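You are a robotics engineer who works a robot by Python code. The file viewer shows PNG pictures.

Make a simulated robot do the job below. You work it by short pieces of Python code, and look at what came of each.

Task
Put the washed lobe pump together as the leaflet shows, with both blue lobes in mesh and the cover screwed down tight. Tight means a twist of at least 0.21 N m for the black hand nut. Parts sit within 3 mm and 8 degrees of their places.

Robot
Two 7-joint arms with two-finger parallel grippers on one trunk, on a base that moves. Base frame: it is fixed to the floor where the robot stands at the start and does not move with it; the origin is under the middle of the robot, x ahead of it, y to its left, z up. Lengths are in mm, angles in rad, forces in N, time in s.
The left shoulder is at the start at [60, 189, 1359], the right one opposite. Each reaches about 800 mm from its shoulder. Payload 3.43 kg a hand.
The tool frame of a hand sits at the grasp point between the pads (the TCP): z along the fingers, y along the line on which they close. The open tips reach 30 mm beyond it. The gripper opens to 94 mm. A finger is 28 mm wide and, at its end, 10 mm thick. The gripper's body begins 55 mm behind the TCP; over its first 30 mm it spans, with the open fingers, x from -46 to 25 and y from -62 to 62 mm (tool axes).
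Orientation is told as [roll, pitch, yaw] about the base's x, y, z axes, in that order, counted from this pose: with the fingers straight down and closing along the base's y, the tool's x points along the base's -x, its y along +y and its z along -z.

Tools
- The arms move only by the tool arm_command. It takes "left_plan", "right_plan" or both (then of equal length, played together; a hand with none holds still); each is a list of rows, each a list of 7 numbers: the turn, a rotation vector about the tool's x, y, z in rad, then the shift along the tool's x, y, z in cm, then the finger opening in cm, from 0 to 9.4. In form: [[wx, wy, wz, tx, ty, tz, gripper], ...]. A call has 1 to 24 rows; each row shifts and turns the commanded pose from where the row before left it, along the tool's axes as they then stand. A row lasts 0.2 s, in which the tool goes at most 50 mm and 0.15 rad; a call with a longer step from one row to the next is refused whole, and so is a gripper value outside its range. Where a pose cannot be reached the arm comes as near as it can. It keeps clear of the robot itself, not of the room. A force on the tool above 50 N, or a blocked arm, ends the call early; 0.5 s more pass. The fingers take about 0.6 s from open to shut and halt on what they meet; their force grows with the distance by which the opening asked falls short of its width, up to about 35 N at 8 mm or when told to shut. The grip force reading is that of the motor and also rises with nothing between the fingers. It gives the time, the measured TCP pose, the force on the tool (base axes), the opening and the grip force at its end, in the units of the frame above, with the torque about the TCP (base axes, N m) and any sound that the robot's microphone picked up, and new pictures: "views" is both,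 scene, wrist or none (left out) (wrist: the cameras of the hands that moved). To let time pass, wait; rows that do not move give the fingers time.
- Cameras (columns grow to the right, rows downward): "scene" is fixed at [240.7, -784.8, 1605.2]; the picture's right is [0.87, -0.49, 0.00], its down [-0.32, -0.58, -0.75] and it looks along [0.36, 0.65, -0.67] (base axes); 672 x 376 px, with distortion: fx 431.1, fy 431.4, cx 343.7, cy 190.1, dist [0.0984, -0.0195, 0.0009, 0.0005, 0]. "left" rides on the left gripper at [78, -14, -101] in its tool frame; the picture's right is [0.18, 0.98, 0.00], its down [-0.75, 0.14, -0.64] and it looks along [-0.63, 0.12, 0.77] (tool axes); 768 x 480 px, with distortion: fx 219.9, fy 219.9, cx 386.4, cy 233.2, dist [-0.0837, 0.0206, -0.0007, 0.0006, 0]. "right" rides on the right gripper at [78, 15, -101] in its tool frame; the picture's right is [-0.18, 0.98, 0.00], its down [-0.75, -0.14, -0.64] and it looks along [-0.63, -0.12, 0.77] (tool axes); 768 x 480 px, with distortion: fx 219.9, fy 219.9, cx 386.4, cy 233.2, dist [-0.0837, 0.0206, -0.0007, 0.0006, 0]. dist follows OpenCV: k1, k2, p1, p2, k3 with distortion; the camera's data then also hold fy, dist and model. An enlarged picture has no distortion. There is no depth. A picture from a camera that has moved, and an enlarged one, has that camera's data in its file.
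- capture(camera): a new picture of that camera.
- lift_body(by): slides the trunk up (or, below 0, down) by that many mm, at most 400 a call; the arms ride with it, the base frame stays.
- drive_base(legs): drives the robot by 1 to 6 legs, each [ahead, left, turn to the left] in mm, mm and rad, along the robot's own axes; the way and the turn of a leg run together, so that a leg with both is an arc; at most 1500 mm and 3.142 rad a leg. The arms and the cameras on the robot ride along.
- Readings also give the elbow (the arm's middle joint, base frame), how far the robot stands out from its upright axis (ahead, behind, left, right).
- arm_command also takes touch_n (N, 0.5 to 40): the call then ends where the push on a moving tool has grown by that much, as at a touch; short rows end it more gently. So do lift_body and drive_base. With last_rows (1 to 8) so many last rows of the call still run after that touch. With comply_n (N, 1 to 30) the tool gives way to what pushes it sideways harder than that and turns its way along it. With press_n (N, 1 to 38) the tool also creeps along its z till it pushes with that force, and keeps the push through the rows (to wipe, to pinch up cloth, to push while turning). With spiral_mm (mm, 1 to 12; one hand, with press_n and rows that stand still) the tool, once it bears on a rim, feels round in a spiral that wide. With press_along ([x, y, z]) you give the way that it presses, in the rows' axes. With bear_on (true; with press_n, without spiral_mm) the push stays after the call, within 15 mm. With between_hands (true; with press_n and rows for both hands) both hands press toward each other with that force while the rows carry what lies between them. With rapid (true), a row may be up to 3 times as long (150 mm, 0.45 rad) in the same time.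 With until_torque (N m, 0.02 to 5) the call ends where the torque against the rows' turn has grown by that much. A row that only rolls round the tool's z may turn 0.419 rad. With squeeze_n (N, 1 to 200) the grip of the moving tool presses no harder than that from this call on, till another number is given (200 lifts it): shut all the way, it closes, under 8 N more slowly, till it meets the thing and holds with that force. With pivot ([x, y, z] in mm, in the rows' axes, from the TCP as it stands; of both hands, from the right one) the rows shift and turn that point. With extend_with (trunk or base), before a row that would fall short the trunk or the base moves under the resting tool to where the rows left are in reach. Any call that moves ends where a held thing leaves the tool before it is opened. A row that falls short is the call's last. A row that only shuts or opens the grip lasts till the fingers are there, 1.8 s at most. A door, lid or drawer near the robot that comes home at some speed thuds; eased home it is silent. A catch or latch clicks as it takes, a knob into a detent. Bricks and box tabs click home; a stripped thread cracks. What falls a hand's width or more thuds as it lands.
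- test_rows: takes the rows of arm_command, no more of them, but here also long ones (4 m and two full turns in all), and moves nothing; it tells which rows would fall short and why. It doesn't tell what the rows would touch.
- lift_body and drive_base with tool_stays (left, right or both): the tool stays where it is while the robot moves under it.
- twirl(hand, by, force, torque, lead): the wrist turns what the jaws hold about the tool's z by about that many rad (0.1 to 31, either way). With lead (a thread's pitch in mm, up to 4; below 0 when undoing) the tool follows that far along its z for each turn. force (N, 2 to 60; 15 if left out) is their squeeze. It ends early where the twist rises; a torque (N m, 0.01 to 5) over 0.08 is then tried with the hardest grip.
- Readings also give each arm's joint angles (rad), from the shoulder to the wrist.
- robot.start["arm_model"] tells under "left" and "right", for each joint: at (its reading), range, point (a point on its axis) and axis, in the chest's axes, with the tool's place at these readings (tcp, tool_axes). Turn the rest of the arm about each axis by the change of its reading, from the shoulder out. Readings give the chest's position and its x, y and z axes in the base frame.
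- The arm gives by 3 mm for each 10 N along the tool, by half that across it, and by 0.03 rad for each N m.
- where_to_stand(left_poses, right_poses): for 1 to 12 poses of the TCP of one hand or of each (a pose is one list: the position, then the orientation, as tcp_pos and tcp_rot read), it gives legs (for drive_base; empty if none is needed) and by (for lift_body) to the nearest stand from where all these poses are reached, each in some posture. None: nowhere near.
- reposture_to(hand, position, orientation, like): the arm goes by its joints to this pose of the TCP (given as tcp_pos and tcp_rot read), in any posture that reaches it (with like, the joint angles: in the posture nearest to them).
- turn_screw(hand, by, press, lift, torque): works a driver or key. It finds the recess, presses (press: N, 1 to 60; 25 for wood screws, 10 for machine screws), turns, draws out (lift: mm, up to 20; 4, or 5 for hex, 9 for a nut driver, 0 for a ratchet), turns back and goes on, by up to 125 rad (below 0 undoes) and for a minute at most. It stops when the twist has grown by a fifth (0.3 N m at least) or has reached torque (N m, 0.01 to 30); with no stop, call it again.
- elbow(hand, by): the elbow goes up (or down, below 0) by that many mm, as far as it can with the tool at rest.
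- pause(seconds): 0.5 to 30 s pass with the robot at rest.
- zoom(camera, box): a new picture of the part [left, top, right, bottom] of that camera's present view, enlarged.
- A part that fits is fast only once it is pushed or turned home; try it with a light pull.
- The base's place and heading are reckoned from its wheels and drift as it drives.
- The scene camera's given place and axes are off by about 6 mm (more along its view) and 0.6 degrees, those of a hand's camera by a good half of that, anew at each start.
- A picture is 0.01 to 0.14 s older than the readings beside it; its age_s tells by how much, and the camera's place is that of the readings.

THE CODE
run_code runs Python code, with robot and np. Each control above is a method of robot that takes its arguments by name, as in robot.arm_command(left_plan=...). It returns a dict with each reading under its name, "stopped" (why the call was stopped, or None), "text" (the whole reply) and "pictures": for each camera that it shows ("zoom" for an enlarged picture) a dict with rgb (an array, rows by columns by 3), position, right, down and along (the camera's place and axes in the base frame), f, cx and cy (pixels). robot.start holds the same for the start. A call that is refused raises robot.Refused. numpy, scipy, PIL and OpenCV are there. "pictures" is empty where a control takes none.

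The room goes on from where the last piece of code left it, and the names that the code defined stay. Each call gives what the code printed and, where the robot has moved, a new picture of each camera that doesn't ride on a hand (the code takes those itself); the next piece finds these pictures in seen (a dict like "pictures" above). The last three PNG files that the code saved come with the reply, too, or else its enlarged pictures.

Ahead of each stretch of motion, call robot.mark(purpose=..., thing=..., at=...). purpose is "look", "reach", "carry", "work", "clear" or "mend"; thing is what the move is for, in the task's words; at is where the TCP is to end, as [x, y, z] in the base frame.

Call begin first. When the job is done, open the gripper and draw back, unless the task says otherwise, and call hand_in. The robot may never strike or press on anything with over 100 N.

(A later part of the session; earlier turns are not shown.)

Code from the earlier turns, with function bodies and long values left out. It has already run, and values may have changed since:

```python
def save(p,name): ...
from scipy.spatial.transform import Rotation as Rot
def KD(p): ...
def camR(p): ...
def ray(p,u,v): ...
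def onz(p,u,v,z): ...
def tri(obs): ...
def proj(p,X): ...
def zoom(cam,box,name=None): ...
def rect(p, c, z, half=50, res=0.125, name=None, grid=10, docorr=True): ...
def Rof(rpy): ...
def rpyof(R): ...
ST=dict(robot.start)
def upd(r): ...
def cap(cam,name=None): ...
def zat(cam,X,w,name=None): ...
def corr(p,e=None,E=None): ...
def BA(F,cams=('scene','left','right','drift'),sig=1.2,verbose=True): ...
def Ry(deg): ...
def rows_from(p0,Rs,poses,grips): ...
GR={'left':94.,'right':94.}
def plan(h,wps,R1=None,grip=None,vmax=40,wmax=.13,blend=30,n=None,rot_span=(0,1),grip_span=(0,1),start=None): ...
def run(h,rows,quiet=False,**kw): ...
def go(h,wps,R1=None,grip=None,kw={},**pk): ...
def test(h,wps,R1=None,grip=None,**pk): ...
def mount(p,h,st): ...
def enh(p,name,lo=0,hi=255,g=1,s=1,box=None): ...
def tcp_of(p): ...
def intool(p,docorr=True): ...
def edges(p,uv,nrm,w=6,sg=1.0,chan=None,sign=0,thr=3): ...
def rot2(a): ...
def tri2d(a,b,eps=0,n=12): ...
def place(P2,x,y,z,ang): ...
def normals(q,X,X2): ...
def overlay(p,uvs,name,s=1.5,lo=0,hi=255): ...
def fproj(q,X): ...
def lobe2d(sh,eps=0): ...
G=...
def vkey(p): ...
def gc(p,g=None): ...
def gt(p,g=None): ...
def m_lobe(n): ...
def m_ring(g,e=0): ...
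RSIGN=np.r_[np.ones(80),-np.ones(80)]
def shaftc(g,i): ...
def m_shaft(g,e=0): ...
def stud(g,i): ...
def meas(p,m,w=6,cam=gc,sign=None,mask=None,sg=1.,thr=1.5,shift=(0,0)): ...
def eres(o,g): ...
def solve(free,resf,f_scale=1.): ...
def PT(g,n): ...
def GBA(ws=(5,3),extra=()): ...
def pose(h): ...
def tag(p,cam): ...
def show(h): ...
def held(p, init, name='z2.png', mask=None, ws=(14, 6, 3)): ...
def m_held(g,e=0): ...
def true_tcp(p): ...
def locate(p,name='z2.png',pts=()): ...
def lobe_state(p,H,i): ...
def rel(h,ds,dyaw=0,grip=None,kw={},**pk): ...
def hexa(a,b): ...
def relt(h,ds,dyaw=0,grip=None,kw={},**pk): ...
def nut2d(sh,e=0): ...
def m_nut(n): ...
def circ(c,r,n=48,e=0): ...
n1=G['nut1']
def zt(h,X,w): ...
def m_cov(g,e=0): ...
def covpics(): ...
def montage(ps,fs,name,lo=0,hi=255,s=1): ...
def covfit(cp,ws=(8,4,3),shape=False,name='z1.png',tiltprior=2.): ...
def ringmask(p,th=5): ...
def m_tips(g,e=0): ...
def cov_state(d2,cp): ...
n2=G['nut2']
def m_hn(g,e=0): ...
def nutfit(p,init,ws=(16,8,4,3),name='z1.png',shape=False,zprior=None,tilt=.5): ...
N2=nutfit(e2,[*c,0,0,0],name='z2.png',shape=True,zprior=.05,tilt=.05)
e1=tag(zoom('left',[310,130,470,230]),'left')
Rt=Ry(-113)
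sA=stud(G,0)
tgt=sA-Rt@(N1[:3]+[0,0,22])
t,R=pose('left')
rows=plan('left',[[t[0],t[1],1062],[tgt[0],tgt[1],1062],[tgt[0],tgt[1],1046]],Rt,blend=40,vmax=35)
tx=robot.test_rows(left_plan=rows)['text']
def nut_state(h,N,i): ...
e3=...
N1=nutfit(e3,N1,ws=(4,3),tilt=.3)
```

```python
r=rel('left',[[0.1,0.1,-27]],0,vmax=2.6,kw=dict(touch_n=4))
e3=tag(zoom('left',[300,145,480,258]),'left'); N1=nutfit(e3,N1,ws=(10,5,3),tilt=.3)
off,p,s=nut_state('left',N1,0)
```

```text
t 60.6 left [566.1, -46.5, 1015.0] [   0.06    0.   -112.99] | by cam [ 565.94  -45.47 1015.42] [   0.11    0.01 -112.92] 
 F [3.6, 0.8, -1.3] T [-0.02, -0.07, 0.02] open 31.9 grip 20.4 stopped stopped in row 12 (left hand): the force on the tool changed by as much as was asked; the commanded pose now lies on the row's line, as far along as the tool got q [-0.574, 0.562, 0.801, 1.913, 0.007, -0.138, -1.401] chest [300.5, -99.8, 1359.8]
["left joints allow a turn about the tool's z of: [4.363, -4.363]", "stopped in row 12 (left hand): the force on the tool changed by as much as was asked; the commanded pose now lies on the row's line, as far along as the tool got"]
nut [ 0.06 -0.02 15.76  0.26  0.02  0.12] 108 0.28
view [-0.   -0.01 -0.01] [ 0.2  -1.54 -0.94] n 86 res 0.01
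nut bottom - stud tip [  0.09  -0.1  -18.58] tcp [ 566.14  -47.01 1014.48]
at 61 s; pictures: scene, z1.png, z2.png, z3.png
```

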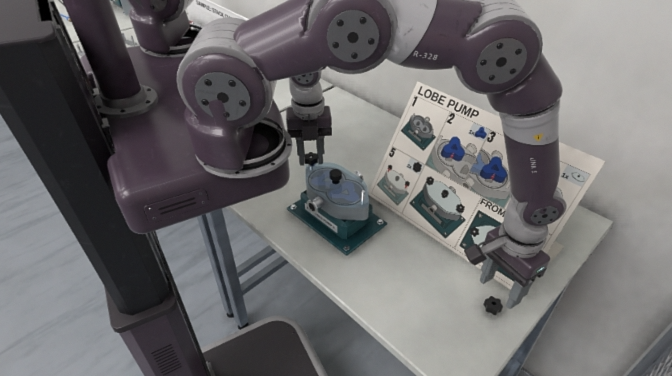

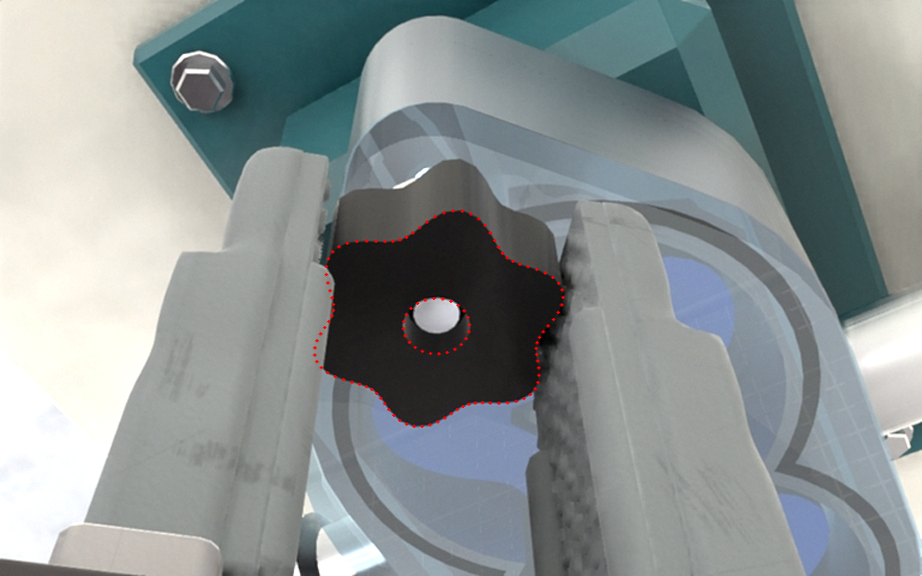

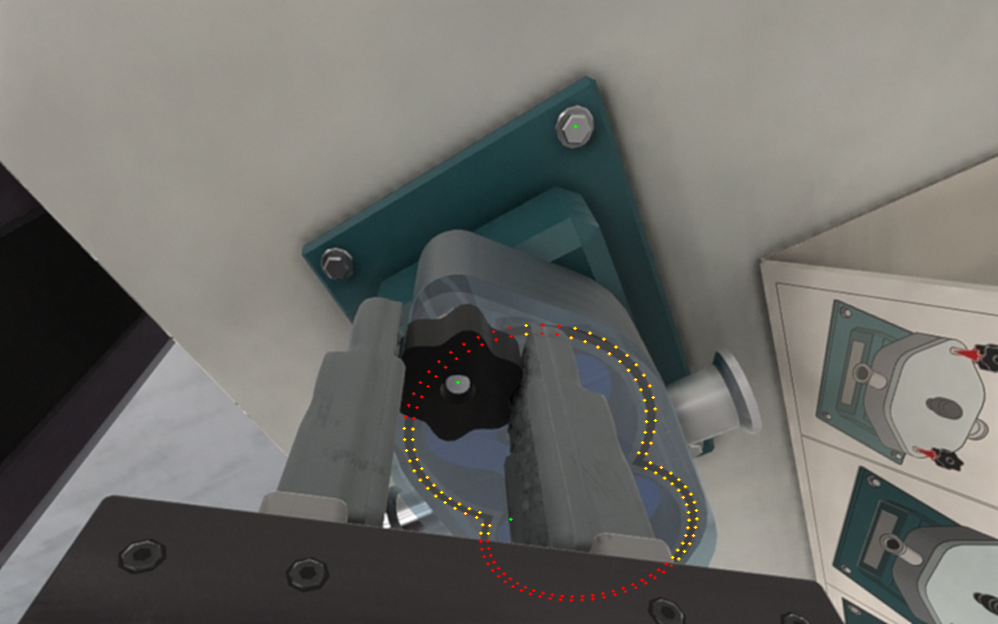

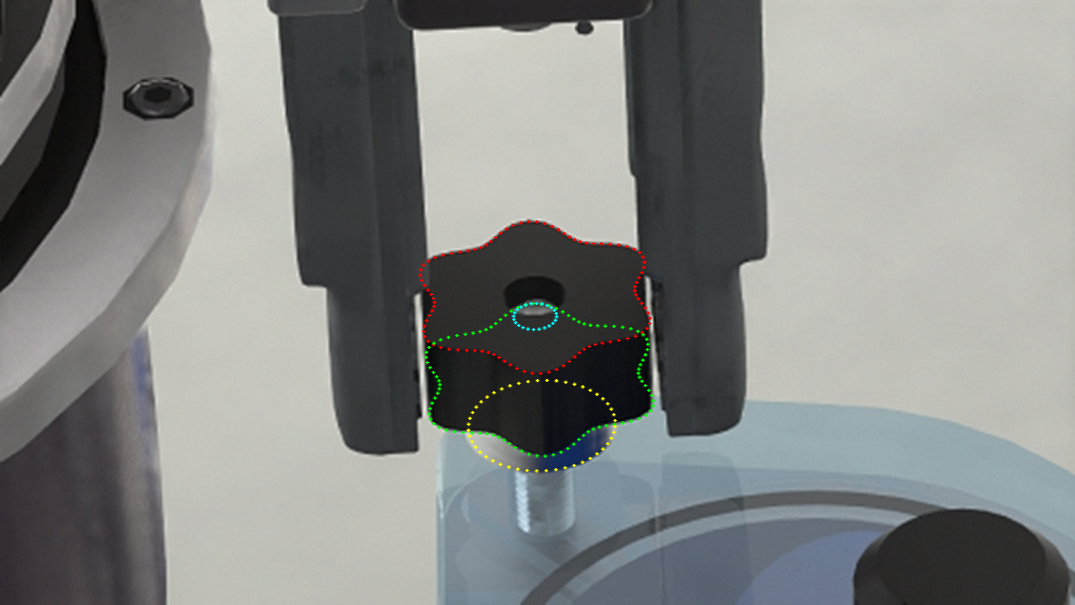

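```python
def nut_scene(i,ang0,name='z3.png',z0=None,ws=(8,4,3)):
    s=zat('scene',stud(G,i)+[0,0,-5],50); st=stud(G,i)
    G['ns']=np.array([z0 if z0 is not None else G['ns'][0],ang0,0.])
    m=lambda g,e=0: place(nut2d(g['NS'],e),st[0]+.9*g['ns'][2],st[1]-.42*g['ns'][2],st[2]+g['ns'][0],g['ns'][1])
    for w in ws:
        o=meas(s,m,w,thr=.8); solve(['ns'],lambda g:[eres(o,g)*.7],max(1,w/5))
    overlay(s,[fproj(gc(s),m(G))],name,1.5,0,190); print('nut top over stud tip, angle, side:',G['ns'],np.median(np.abs(eres(o,G))).round(2)); return G['ns'].copy()
nut_scene(0,7,z0=3.4)
t,R=pose('left')
robot.mark(purpose="work",thing="left black hand nut",at=[float(sA[0]),float(sA[1]),1009.5])
rows=[[0,0,w,0,0,0,0] for w in (0,.1,.25,.3,.3,.3,.2)]
print(robot.test_rows(left_plan=rows)['text'])
r=run('left',rows,press_n=4,until_torque=.25)
e3=tag(zoom('left',[300,145,480,258]),'left'); N1=nutfit(e3,N1,ws=(10,5,3),tilt=.3)
off,p,s=nut_state('left',N1,0)
nut_scene(0,np.degrees(ST['left_tcp_rot'][2]),z0=off[2]+22)
```

```text
nut top over stud tip, angle, side: [3.41 6.56 0.13] 0.22
every row is in reach
t 62.5 left [566.2, -46.5, 1014.7] [  0.11   0.   163.87] | by cam [ 564.79  -45.68 1014.78] [  0.14  -0.03 164.05] 
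 F [2.2, -1.5, 2.4] T [0.04, -0.09, 0.03] open 31.9 grip 19.6 stopped None q [-0.572, 0.562, 0.803, 1.909, -0.01, -0.136, -2.836] chest [300.3, -99.7, 1359.8]
["left joints allow a turn about the tool's z of: [2.967, -5.76]"]
nut [-0.06  0.   15.99  0.19  0.02  0.05] 108 0.23
view [-0.01 -0.01 -0.01] [ 1.2  -1.27 -0.46] n 86 res 0.23
nut bottom - stud tip [ -0.21  -0.19 -18.98] tcp [ 566.    -46.95 1014.3 ]
nut top over stud tip, angle, side: [  2.46 159.57   0.02] 0.86
at 63 s; pictures: scene, z1.png, z2.png, z3.png
```

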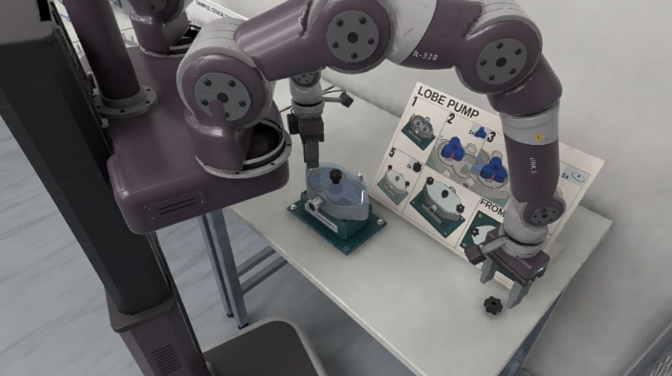

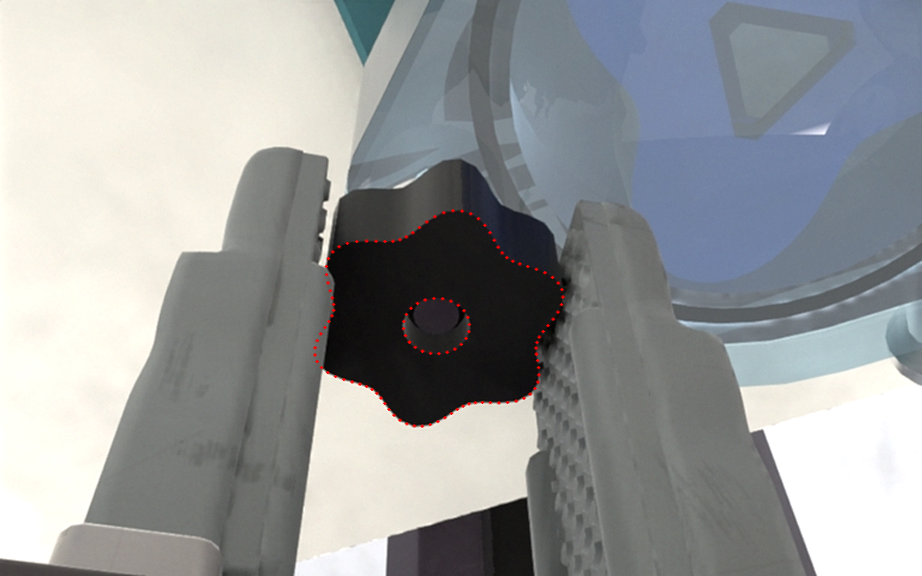

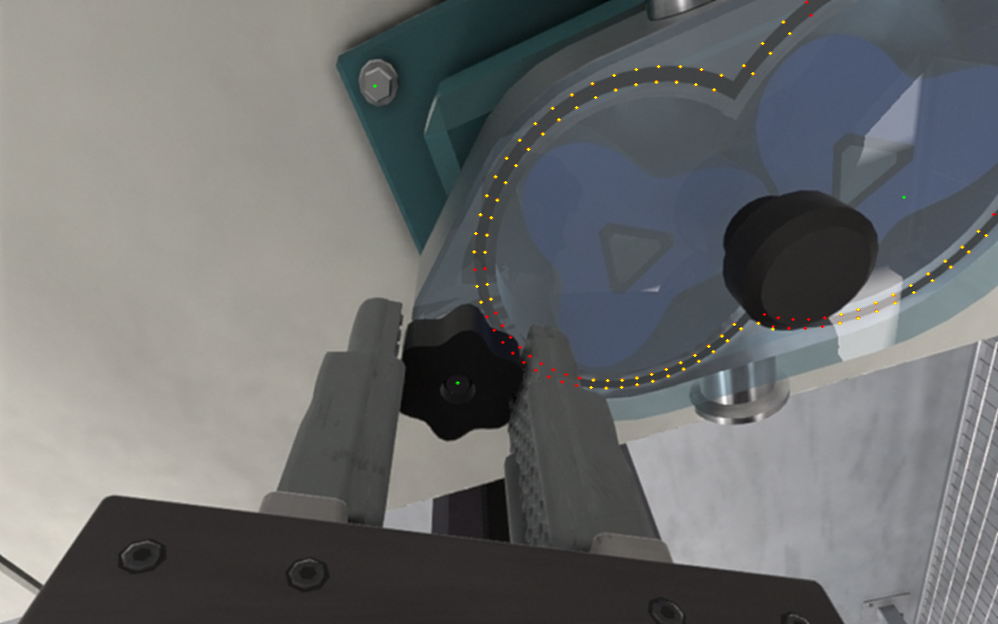

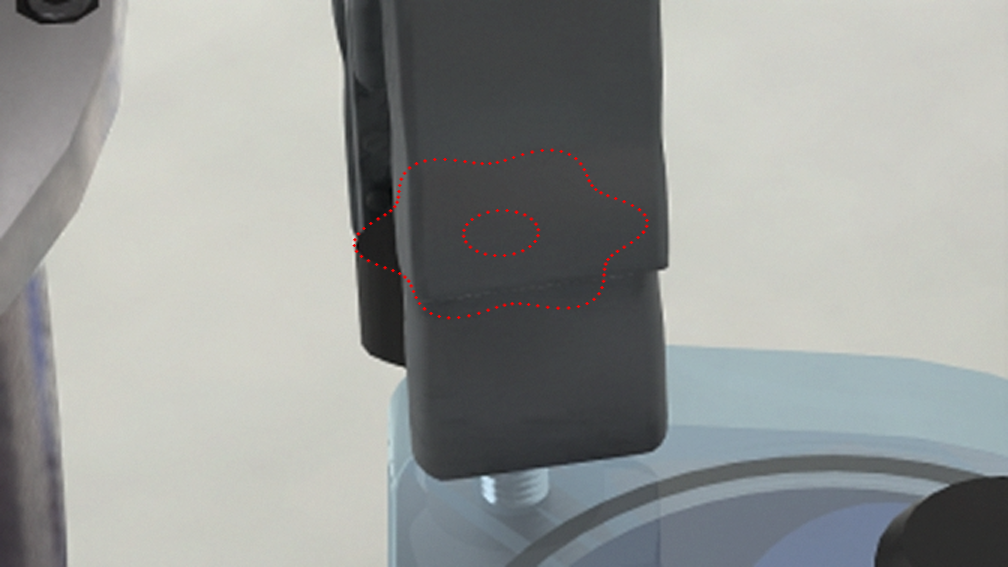

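```python
r=upd(robot.twirl(hand='left',by=31,force=15,torque=.35,lead=1.25)); print(r['text'])
GR['left']=ST['left_opening']
e3=tag(zoom('left',[300,145,480,258]),'left'); enh(e3,'z1.png',0,150)
p=tag(zoom('left',[220,70,580,295]),'left'); t,R=locate(p); print(t,t-stud(G,0))
s=zat('scene',stud(G,0)+[0,0,-8],60,'z3.png')
```

```text
time_s: 126.8
left_tcp_pos: [565.7, -45.5, 1009.2]
left_tcp_rot: [0.002, -0.004, 1.979]
left_wrist_force: [-0.5, -0.1, 0.7]
left_mean force: [0.46, 0.5, -0.33]
left_ft_torque: [0.01, -0.04, 0.0]
left_opening: 49.7
left_grasp_force: 0.1
left_joint angles: [-0.571, 0.339, 1.171, 1.635, -1.834, 0.002, -1.895]
left_elbow: [535.9, -29.2, 1484.9]
right_tcp_pos: [736.1, -498.0, 950.9]
right_tcp_rot: [0.001, -0.003, 0.053]
right_wrist_force: [0.1, 0.6, -0.3]
right_mean force: [0.21, -0.17, -0.07]
right_ft_torque: [-0.02, 0.01, 0.02]
right_opening: 52.2
right_grasp_force: 0.1
right_joint angles: [0.499, 1.133, 0.403, 1.25, 0.003, 0.351, -0.56]
right_elbow: [620.4, -433.2, 1395.4]
trunk travel left (down, up): [-932.0, 58.0]
robot x, y, heading: [294.4, -99.9, -0.002]
stands out: [492.0, 252.0, 278.0, 447.0]
chest position: [298.9, -101.9, 1359.4]
chest axes: [[1.0, -0.0041, -0.0014], [0.0041, 1.0, 0.0013], [0.0014, -0.0013, 1.0]]
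fingers rolled: 23.894
strokes: 11
stopped: the twist at the wrist rose to the torque asked for
view [-0. -0.  0.] [ 0.64 -2.11 -0.02] n 69 res 0.01
[ 565.34  -46.24 1008.9 ] [-0.8   0.59 13.61]
at 127 s; pictures: scene, z1.png, z2.png, z3.png
```

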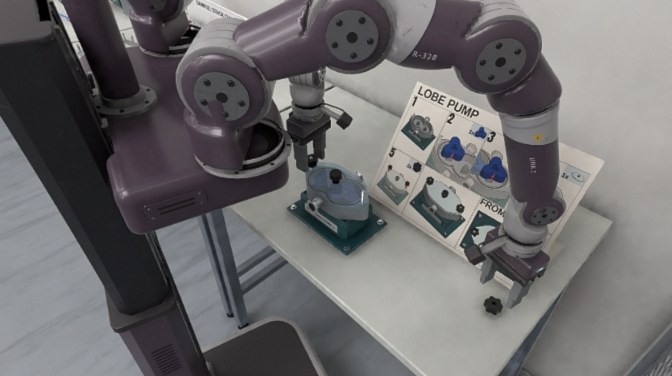

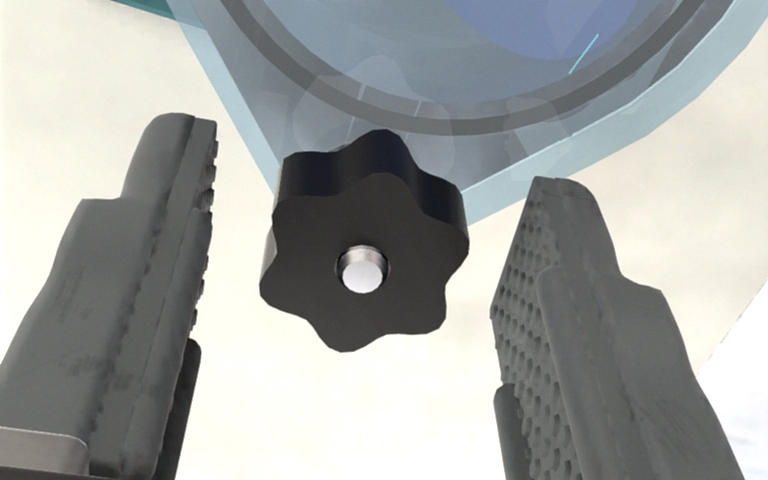

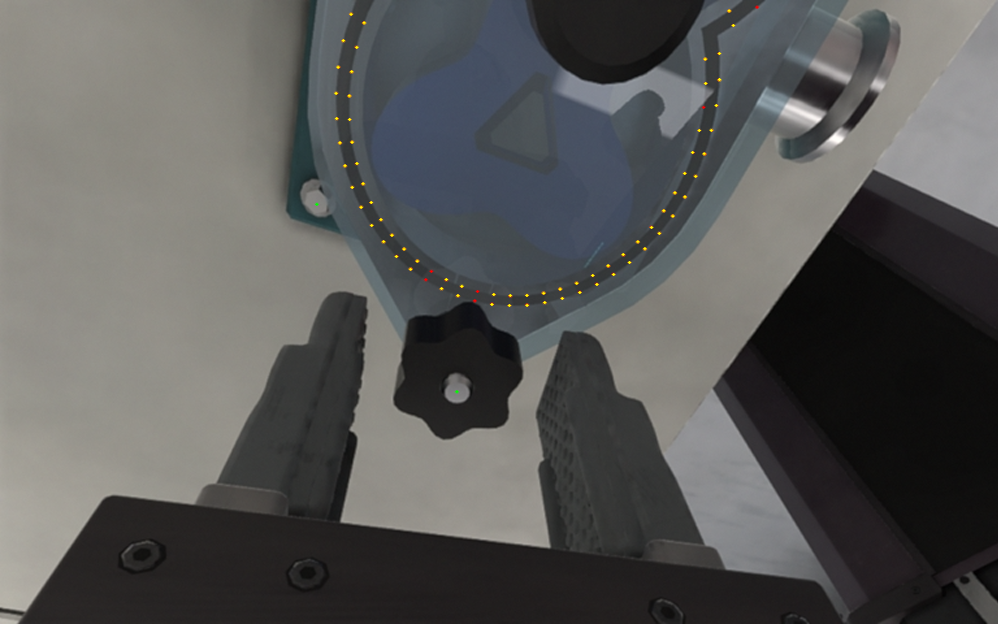

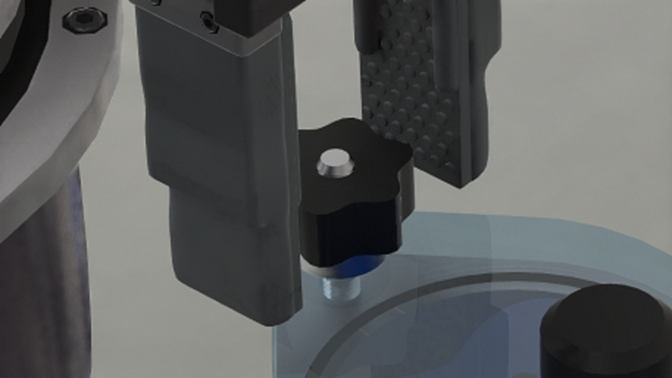

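```python
N1=nutfit(e3,[.5,0,15.5,0,0,0],ws=(14,8,4,3),tilt=.3); print('nut top - stud tip',t+R@N1[:3]-stud(G,0),'expected',12+22-G['PS'][4])
t,R=pose('left')
for psi in (113.4,150,200):
    test('left',[[t[0],t[1],1100],[600,170,1130]],Ry(psi),blend=45,rot_span=(.2,1))
```

```text
nut [ 0.84 -0.36 15.41  2.38  0.06  0.04] 111 0.25
nut top - stud tip [-0.2   0.04 -1.8 ] expected -1.578296242875517
10 every row is in reach
10 every row is in reach
20 every row is in reach
at 127 s; pictures: scene, z1.png
```

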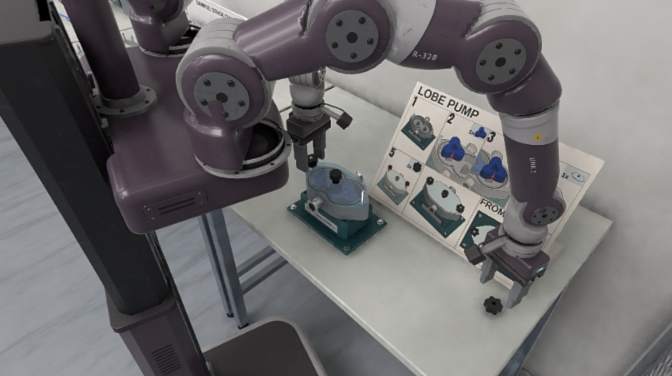

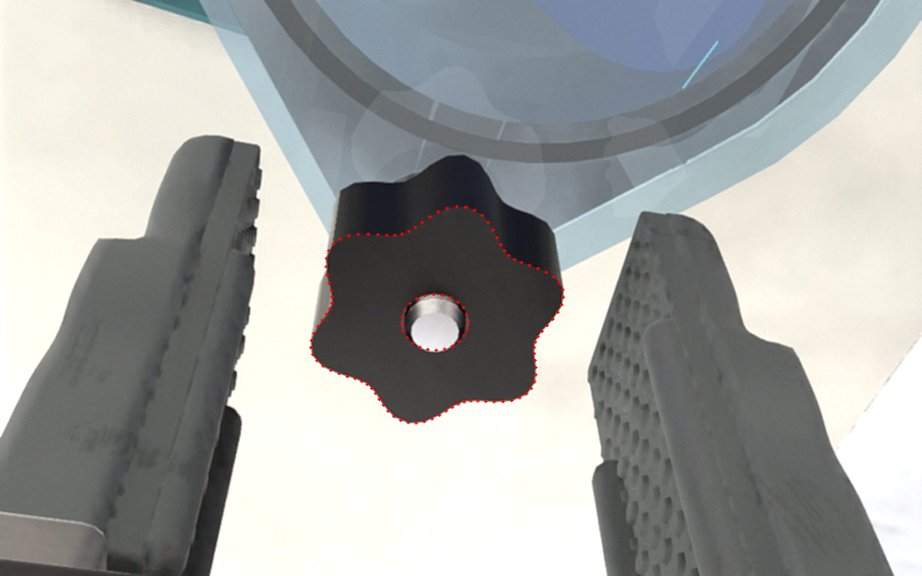

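```python
robot.mark(purpose="clear",thing="left black hand nut",at=[600,170,1130])
go('left',[[t[0],t[1],1100],[600,170,1130]],Ry(113.4),blend=45,rot_span=(.2,1))
e2=tag(zoom('right',[300,130,460,230]),'right'); N2=nutfit(e2,N2,tilt=.1)
robot.mark(purpose="reach",thing="right black hand nut",at=[float(n2[0]),float(n2[1]),898])
relt('right',[[N2[0]*.8,N2[1]*.8,N2[2]-16.5]],-N2[3],44,vmax=18)
e4=tag(zoom('right',[290,145,470,258]),'right'); N2=nutfit(e4,[0,0,16.5,0,0,0],ws=(24,12,6,3),tilt=.1)
nA=nut_scene(0,113.4-2.4,z0=-1.7)
```

```text
t 129.3 left [601.3, 172.8, 1128.4] [ -0.63   1.03 113.45] | by cam [ 599.95  171.7  1129.65] [ -0.49   0.99 113.52] 
 F [0.4, -0.4, 0.2] T [-0.01, -0.02, -0.01] open 49.7 grip 0.0 stopped None q [0.349, 0.672, -0.141, 2.581, -2.367, -0.024, -2.283] chest [298.5, -99.0, 1360.2]
["left joints allow a turn about the tool's z of: [1.222, -4.538]"]
nut [ 0.55 -0.31 69.81 -0.72 -0.    0.01] 119 0.24
t 130.5 right [736.2, -497.8, 898.1] [0.06 0.11 3.61] | by cam [ 735.71 -496.6   898.41] [ 0.02 -0.08  3.57] 
 F [0.2, 0.6, 0.7] T [-0.01, 0.0, -0.01] open 44.2 grip 0.1 stopped None q [0.501, 1.318, 0.375, 1.1, 0.002, 0.347, -0.569] chest [299.6, -100.3, 1359.1]
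["right joints allow a turn about the tool's z of: [3.491, -2.443]"]
nut [ 0.31  0.26 16.   -0.22  0.    0.  ] 120 0.24
nut top over stud tip, angle, side: [ -1.61 110.76   0.09] 0.23
at 131 s; pictures: scene, z1.png, z3.png
```

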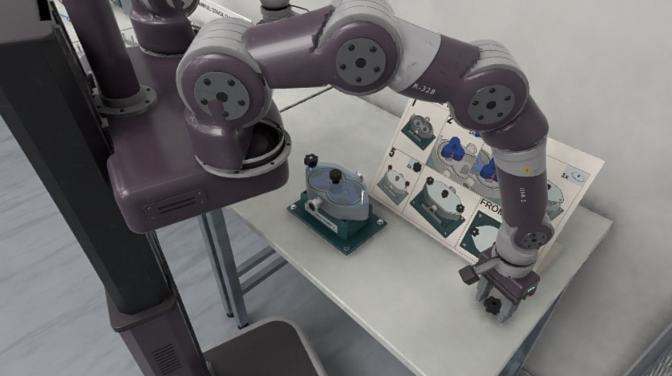

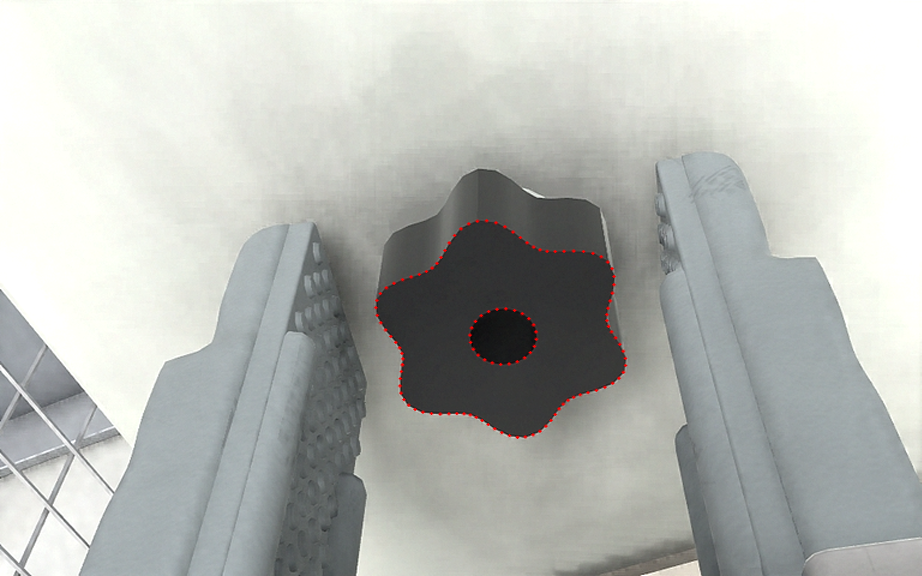

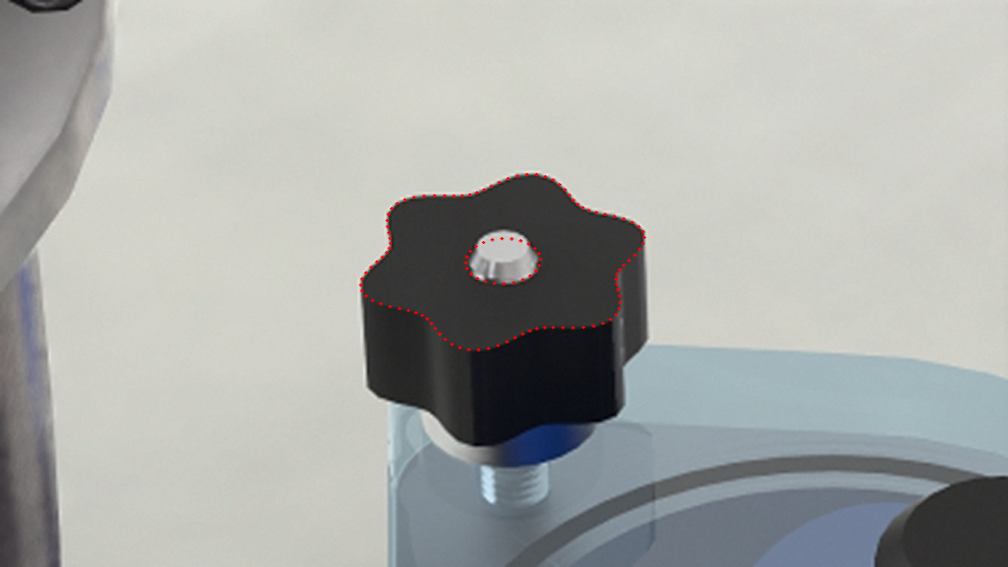

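```python
run('right',[[0,0,0,0,0,0,0]],squeeze_n=20)
e4=tag(zoom('right',[290,145,470,258]),'right'); N2=nutfit(e4,N2,ws=(12,6,3),tilt=.3)
Rt=Ry(70); sB_=stud(G,1); tgt=sB_-Rt@(N2[:3]+[0,0,22]); print(tgt)
t,R=pose('right')
rows=plan('right',[[t[0],t[1],1000],[650,-310,1066],[tgt[0],tgt[1],1066],[tgt[0],tgt[1],1046]],Rt,blend=45,vmax=38,rot_span=(.18,.9))
tx=robot.test_rows(right_plan=rows)['text']; print(len(rows),tx)
if 'every row' in tx and 26<ST['right_opening']<34:
    robot.mark(purpose="carry",thing="right black hand nut",at=[float(tgt[0]),float(tgt[1]),float(tgt[2]-18.6)])
    run('right',rows)
    e4=tag(zoom('right',[290,145,470,258]),'right'); N2=nutfit(e4,N2,ws=(6,3),tilt=.3)
    off,p,s=nut_state('right',N2,1)
```

```text
t 131.7 right [736.9, -497.6, 897.7] [-0.11 -0.17  3.5 ] | by cam [ 736.24 -497.22  898.14] [-0.19 -0.14  3.6 ] 
 F [-1.0, -0.3, 0.6] T [-0.03, 0.01, -0.01] open 32.0 grip 16.9 stopped None q [0.501, 1.314, 0.379, 1.103, 0.0, 0.34, -0.565] chest [299.5, -100.3, 1359.1]
["right joints allow a turn about the tool's z of: [3.491, -2.443]"]
nut [ 1.16 -0.06 16.51 -0.07  0.02  0.31] 115 0.23
[ 612.08 -205.18 1033.8 ]
17 every row is in reach
t 136.0 right [611.3, -207.9, 1045.2] [ 0.    0.   69.96] | by cam [ 611.04 -208.28 1045.6 ] [-0.09 -0.13 69.95] 
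 F [-0.5, -0.6, -0.7] T [0.02, 0.03, -0.02] open 32.0 grip 17.2 stopped None q [-0.309, 0.436, 0.819, 1.881, 0.017, 0.005, -0.934] chest [298.8, -99.0, 1359.8]
["right joints allow a turn about the tool's z of: [6.283, -4.887]"]
nut [ 1.79  0.05 15.6  -0.19  0.    1.18] 114 0.25
view [ 0.02  0.01 -0.01] [-0.4   0.39 -0.75] n 99 res 0.25
nut bottom - stud tip [-1.84 -3.59 11.97] tcp [ 610.63 -207.87 1044.87]
at 136 s; pictures: scene, z1.png, z2.png, z3.png
```

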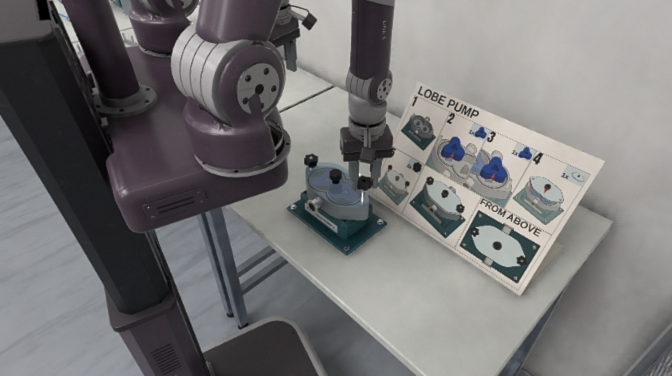

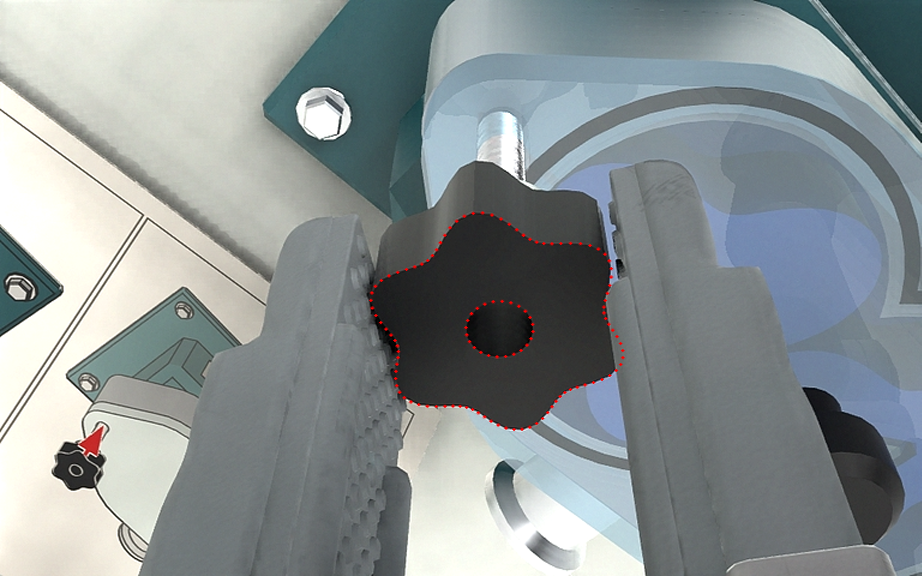

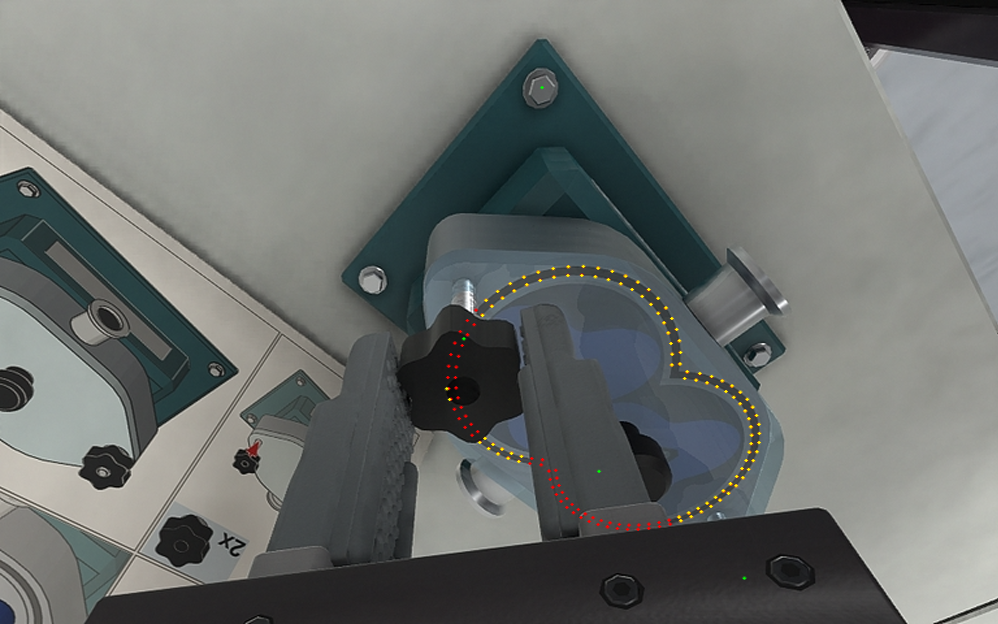

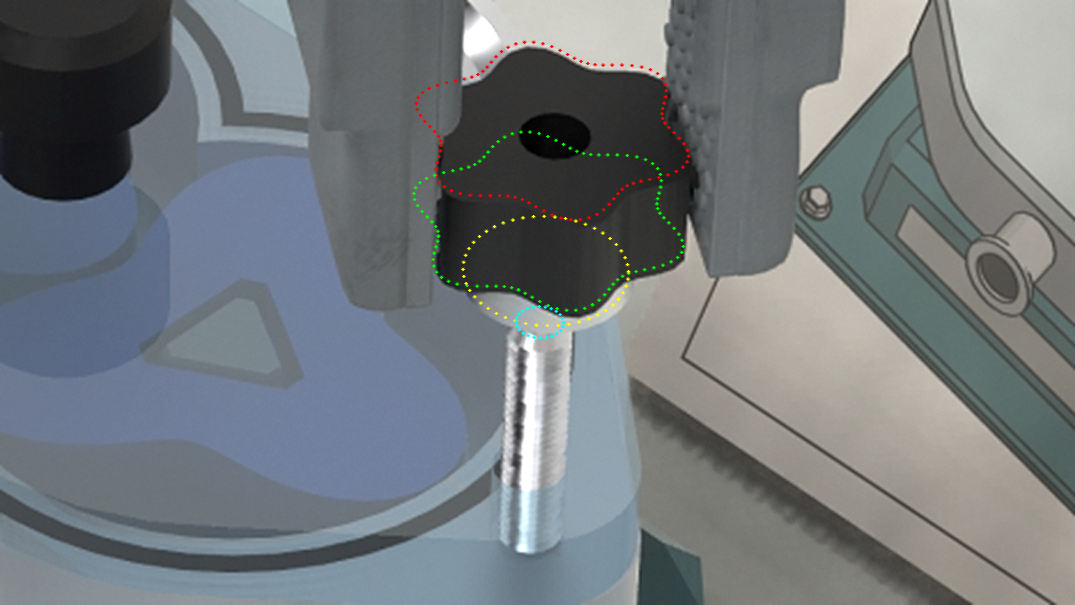

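```python
def joint_nut(h,i,pn,p,s,name='z3.png'):
    v=vkey(p)
    def tcp_g(g):
        t,R=tcp_of(p); e=g[v]; Q=Rot.from_rotvec(e[:3]).as_matrix(); o=corr(p,E=g)['position']; return Q@(t-o)+o+e[3:],Q@R
    def ax(g): return Rot.from_rotvec(np.radians([g['hn'][4],g['hn'][5],0])).as_matrix()[:,2]
    def m_low(g,e=0): return m_hn(g,e)[:96]+14*ax(g)
    def W(m):
        def f(g,e=0): t,R=tcp_g(g); return m(g,e)@R.T+t
        return f
    k=np.arange(96); near=(k<14)|(k>82)
    for w in (7,4,3):
        O=[meas(p,m_ring,3,sign=RSIGN,mask=ringmask(p),thr=.7),meas(pn,m_hn,w,cam=gt,thr=.8),meas(pn,m_low,w,cam=gt,mask=near),meas(s,W(m_hn),w,thr=.8),meas(s,W(m_low),w,mask=near)]
        solve([v,'hn'],lambda g:[eres(o,g)*.6 for o in O]+[g['hn'][4:]/1.],max(1,w/4))
    t,R=tcp_g(G); top=t+R@G['hn'][:3]; bot=top+22*R@ax(G)
    print('hn',G['hn'],'top',top-stud(G,i),'bottom',bot-stud(G,i),[float(np.median(np.abs(eres(o,G))).round(2)) for o in O])
    overlay(s,[fproj(gc(s),W(m_hn)(G)),fproj(gc(s),W(m_low)(G)),fproj(gc(s),circ(bot,10)),fproj(gc(s),m_tips(G))],name,1.6,0,200)
    return bot-stud(G,i)
off=joint_nut('right',1,e4,p,s); N2=G['hn'].copy()
rel('right',[[-off[0]*.85,-off[1]*.85,-(off[2]-2.8)]],0,vmax=6)
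e4=tag(zoom('right',[290,145,470,258]),'right'); off,p,s=nut_state('right',N2,1); off=joint_nut('right',1,e4,p,s)
```

```text
hn [ 1.18 -0.08 16.6  -0.08 -0.02  0.42] top [-1.15 -3.03 32.56] bottom [-1.2  -3.08 10.56] [0.25, 0.26, 0.18, 0.25, 0.26]
t 136.9 right [612.0, -203.2, 1037.5] [ 0.    0.   69.96] | by cam [ 612.21 -204.17 1037.32] [-0.15  0.01 70.07] 
 F [0.0, 0.3, -0.9] T [0.0, -0.01, 0.02] open 32.0 grip 17.1 stopped None q [-0.323, 0.415, 0.894, 1.81, -0.019, 0.019, -0.883] chest [299.0, -98.8, 1359.8]
["right joints allow a turn about the tool's z of: [6.283, -4.887]"]
view [ 0.02  0.02 -0.01] [-0.96  0.18  0.67] n 94 res 0.23
nut bottom - stud tip [-0.83  1.03  4.11] tcp [ 611.22 -203.95 1038.  ]
hn [ 1.12 -0.1  16.7  -0.05 -0.07  0.38] top [-0.58  1.1  25.23] bottom [-0.64  1.02  3.23] [0.29, 0.26, 0.17, 0.19, 0.24]
at 137 s; pictures: scene, z2.png, z3.png
```

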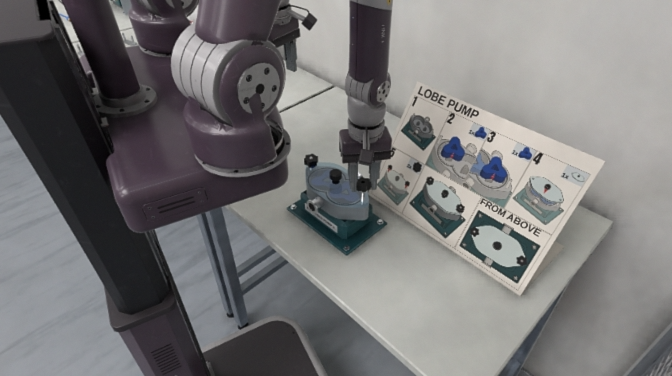

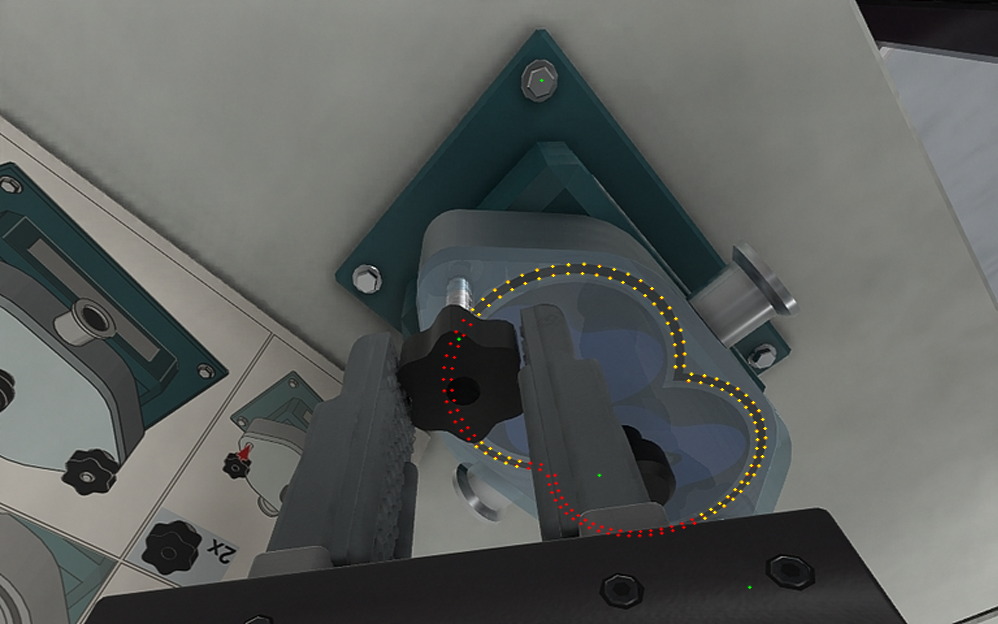

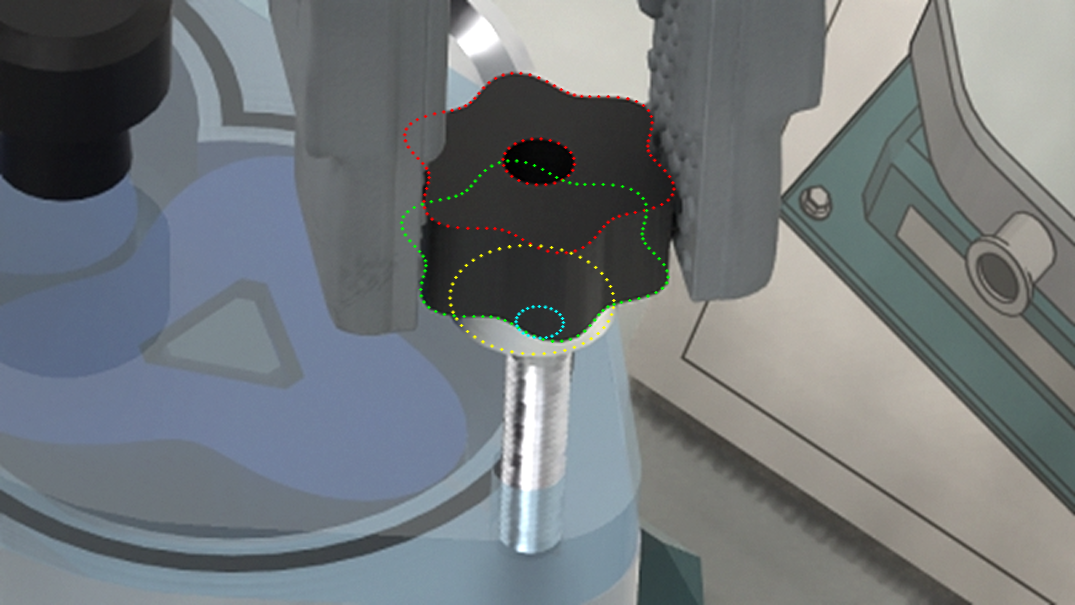

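```python
N2=G['hn'].copy()
r=rel('right',[[.5,-.8,-1.2],[.55,-.85,-25]],0,vmax=2.6,blend=.5,kw=dict(touch_n=4))
e4=tag(zoom('right',[290,145,470,258]),'right'); enh(e4,'z1.png',0,150); off,p,s=nut_state('right',N2,1); off=joint_nut('right',1,e4,p,s)
```

```text
t 139.8 right [611.5, -205.0, 1015.4] [-0.11  0.   69.96] | by cam [ 613.64 -203.94 1015.77] [-0.18 -0.17 70.  ] 
 F [2.0, -0.1, -2.4] T [0.02, -0.01, 0.0] open 32.0 grip 17.1 stopped stopped in row 12 (right hand): the force on the tool changed by as much as was asked; the commanded pose now lies on the row's line, as far along as the tool got q [-0.321, 0.435, 0.995, 1.698, -0.072, 0.009, -0.833] chest [299.2, -99.2, 1359.7]
["right joints allow a turn about the tool's z of: [6.283, -4.887]", "stopped in row 12 (right hand): the force on the tool changed by as much as was asked; the commanded pose now lies on the row's line, as far along as the tool got"]
view [ 0.01  0.02 -0.  ] [-1.73 -0.84 -0.07] n 79 res 0.24
nut bottom - stud tip [ -0.08   0.39 -18.29] tcp [ 611.89 -204.76 1015.71]
hn [ 1.48 -0.07 16.7  -0.91  0.02  0.21] top [-0.08 -0.22  3.52] bottom [ -0.03  -0.22 -18.48] [0.25, 0.25, 0.21, 0.24, 0.26]
at 140 s; pictures: scene, z1.png, z2.png, z3.png
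```

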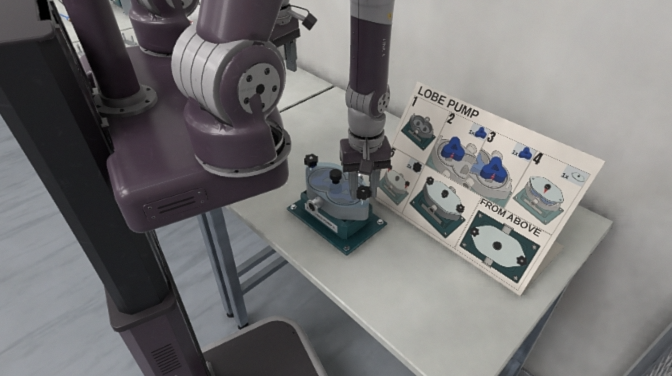

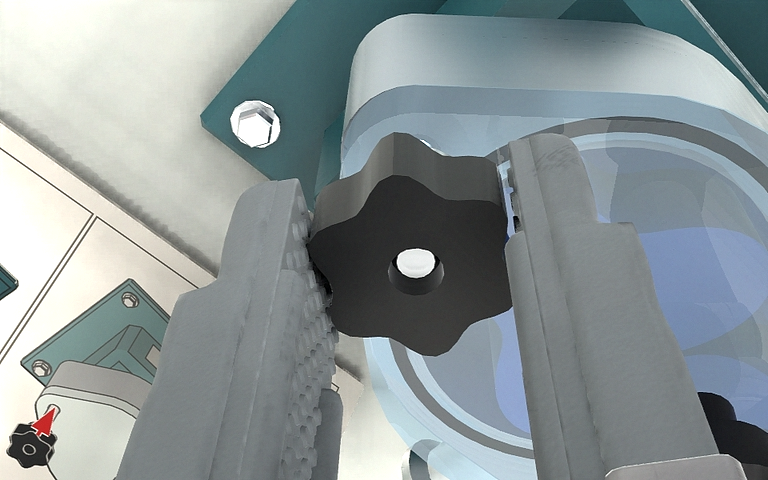

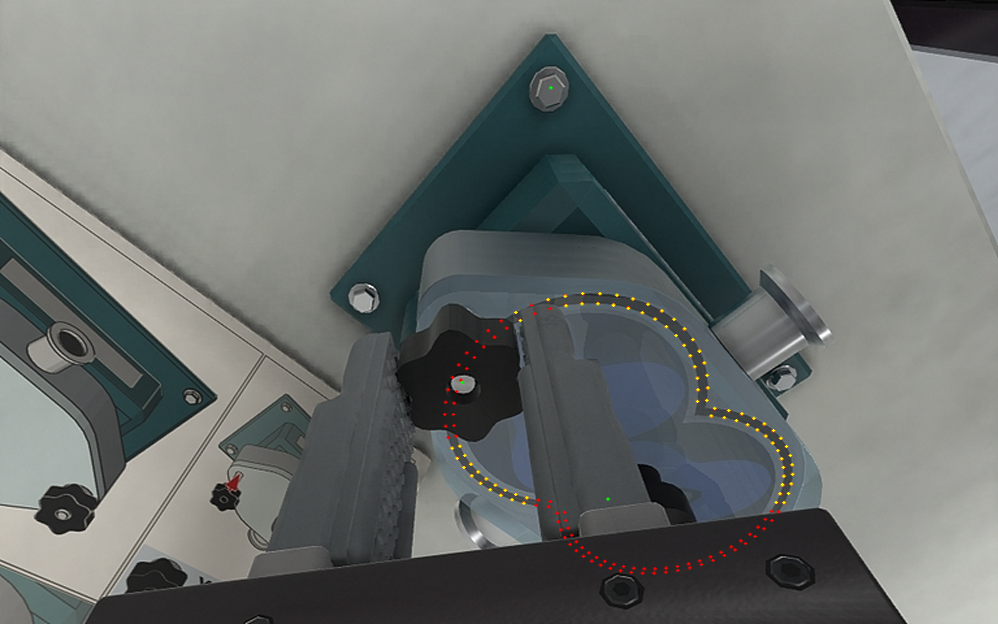

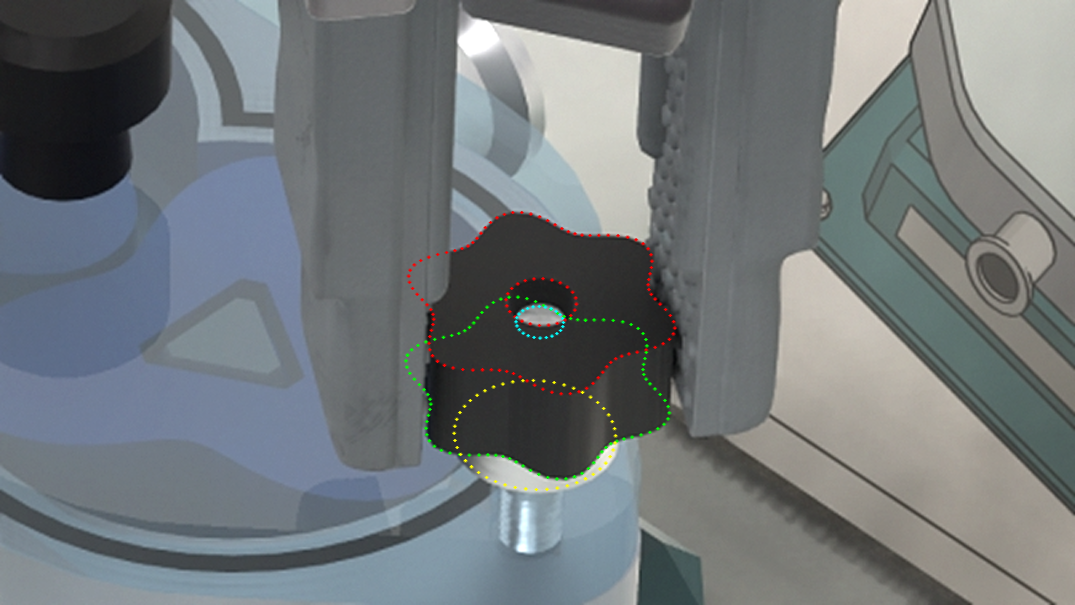

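```python
robot.mark(purpose="work",thing="right black hand nut",at=[float(sB_[0]),float(sB_[1]),1010])
ws=np.array([0,.1,.25,.3,.3,.3,.3,.3,.244])
rows=[[0,0,float(w),0,0,0,0] for w in ws]
tx=robot.test_rows(right_plan=rows)['text']; print(tx)
if 'every row' in tx:
    r=run('right',rows,press_n=4,until_torque=.25,pivot=[1.35,0,0])
    e4=tag(zoom('right',[290,145,470,258]),'right'); N2=nutfit(e4,G['hn'],ws=(8,4,3),tilt=.1)
    off,p,s=nut_state('right',N2,1)
    t,R=true_tcp(p); print('stud in tool',R.T@(stud(G,1)-t))
```

```text
every row is in reach
t 142.0 right [612.0, -207.0, 1015.4] [  0.    -0.17 -50.13] | by cam [ 612.78 -206.57 1017.62] [ -0.12  -0.29 -50.08] 
 F [3.3, -1.4, 4.4] T [-0.01, 0.04, 0.06] open 32.0 grip 17.6 stopped None q [-0.316, 0.457, 0.965, 1.719, 0.932, -0.003, 0.255] chest [299.1, -99.4, 1359.8]
["right joints allow a turn about the tool's z of: [4.538, -6.283]"]
nut [ 1.37 -0.07 16.83 -0.78  0.    0.02] 108 0.27
view [-0.  0. -0.] [-1.58 -1.03 -2.41] n 74 res 0.24
nut bottom - stud tip [ -1.42  -0.51 -18.92] tcp [ 611.19 -207.61 1015.21]
stud in tool [ 0.76  1.31 19.91]
at 142 s; pictures: scene, z1.png, z2.png, z3.png
```

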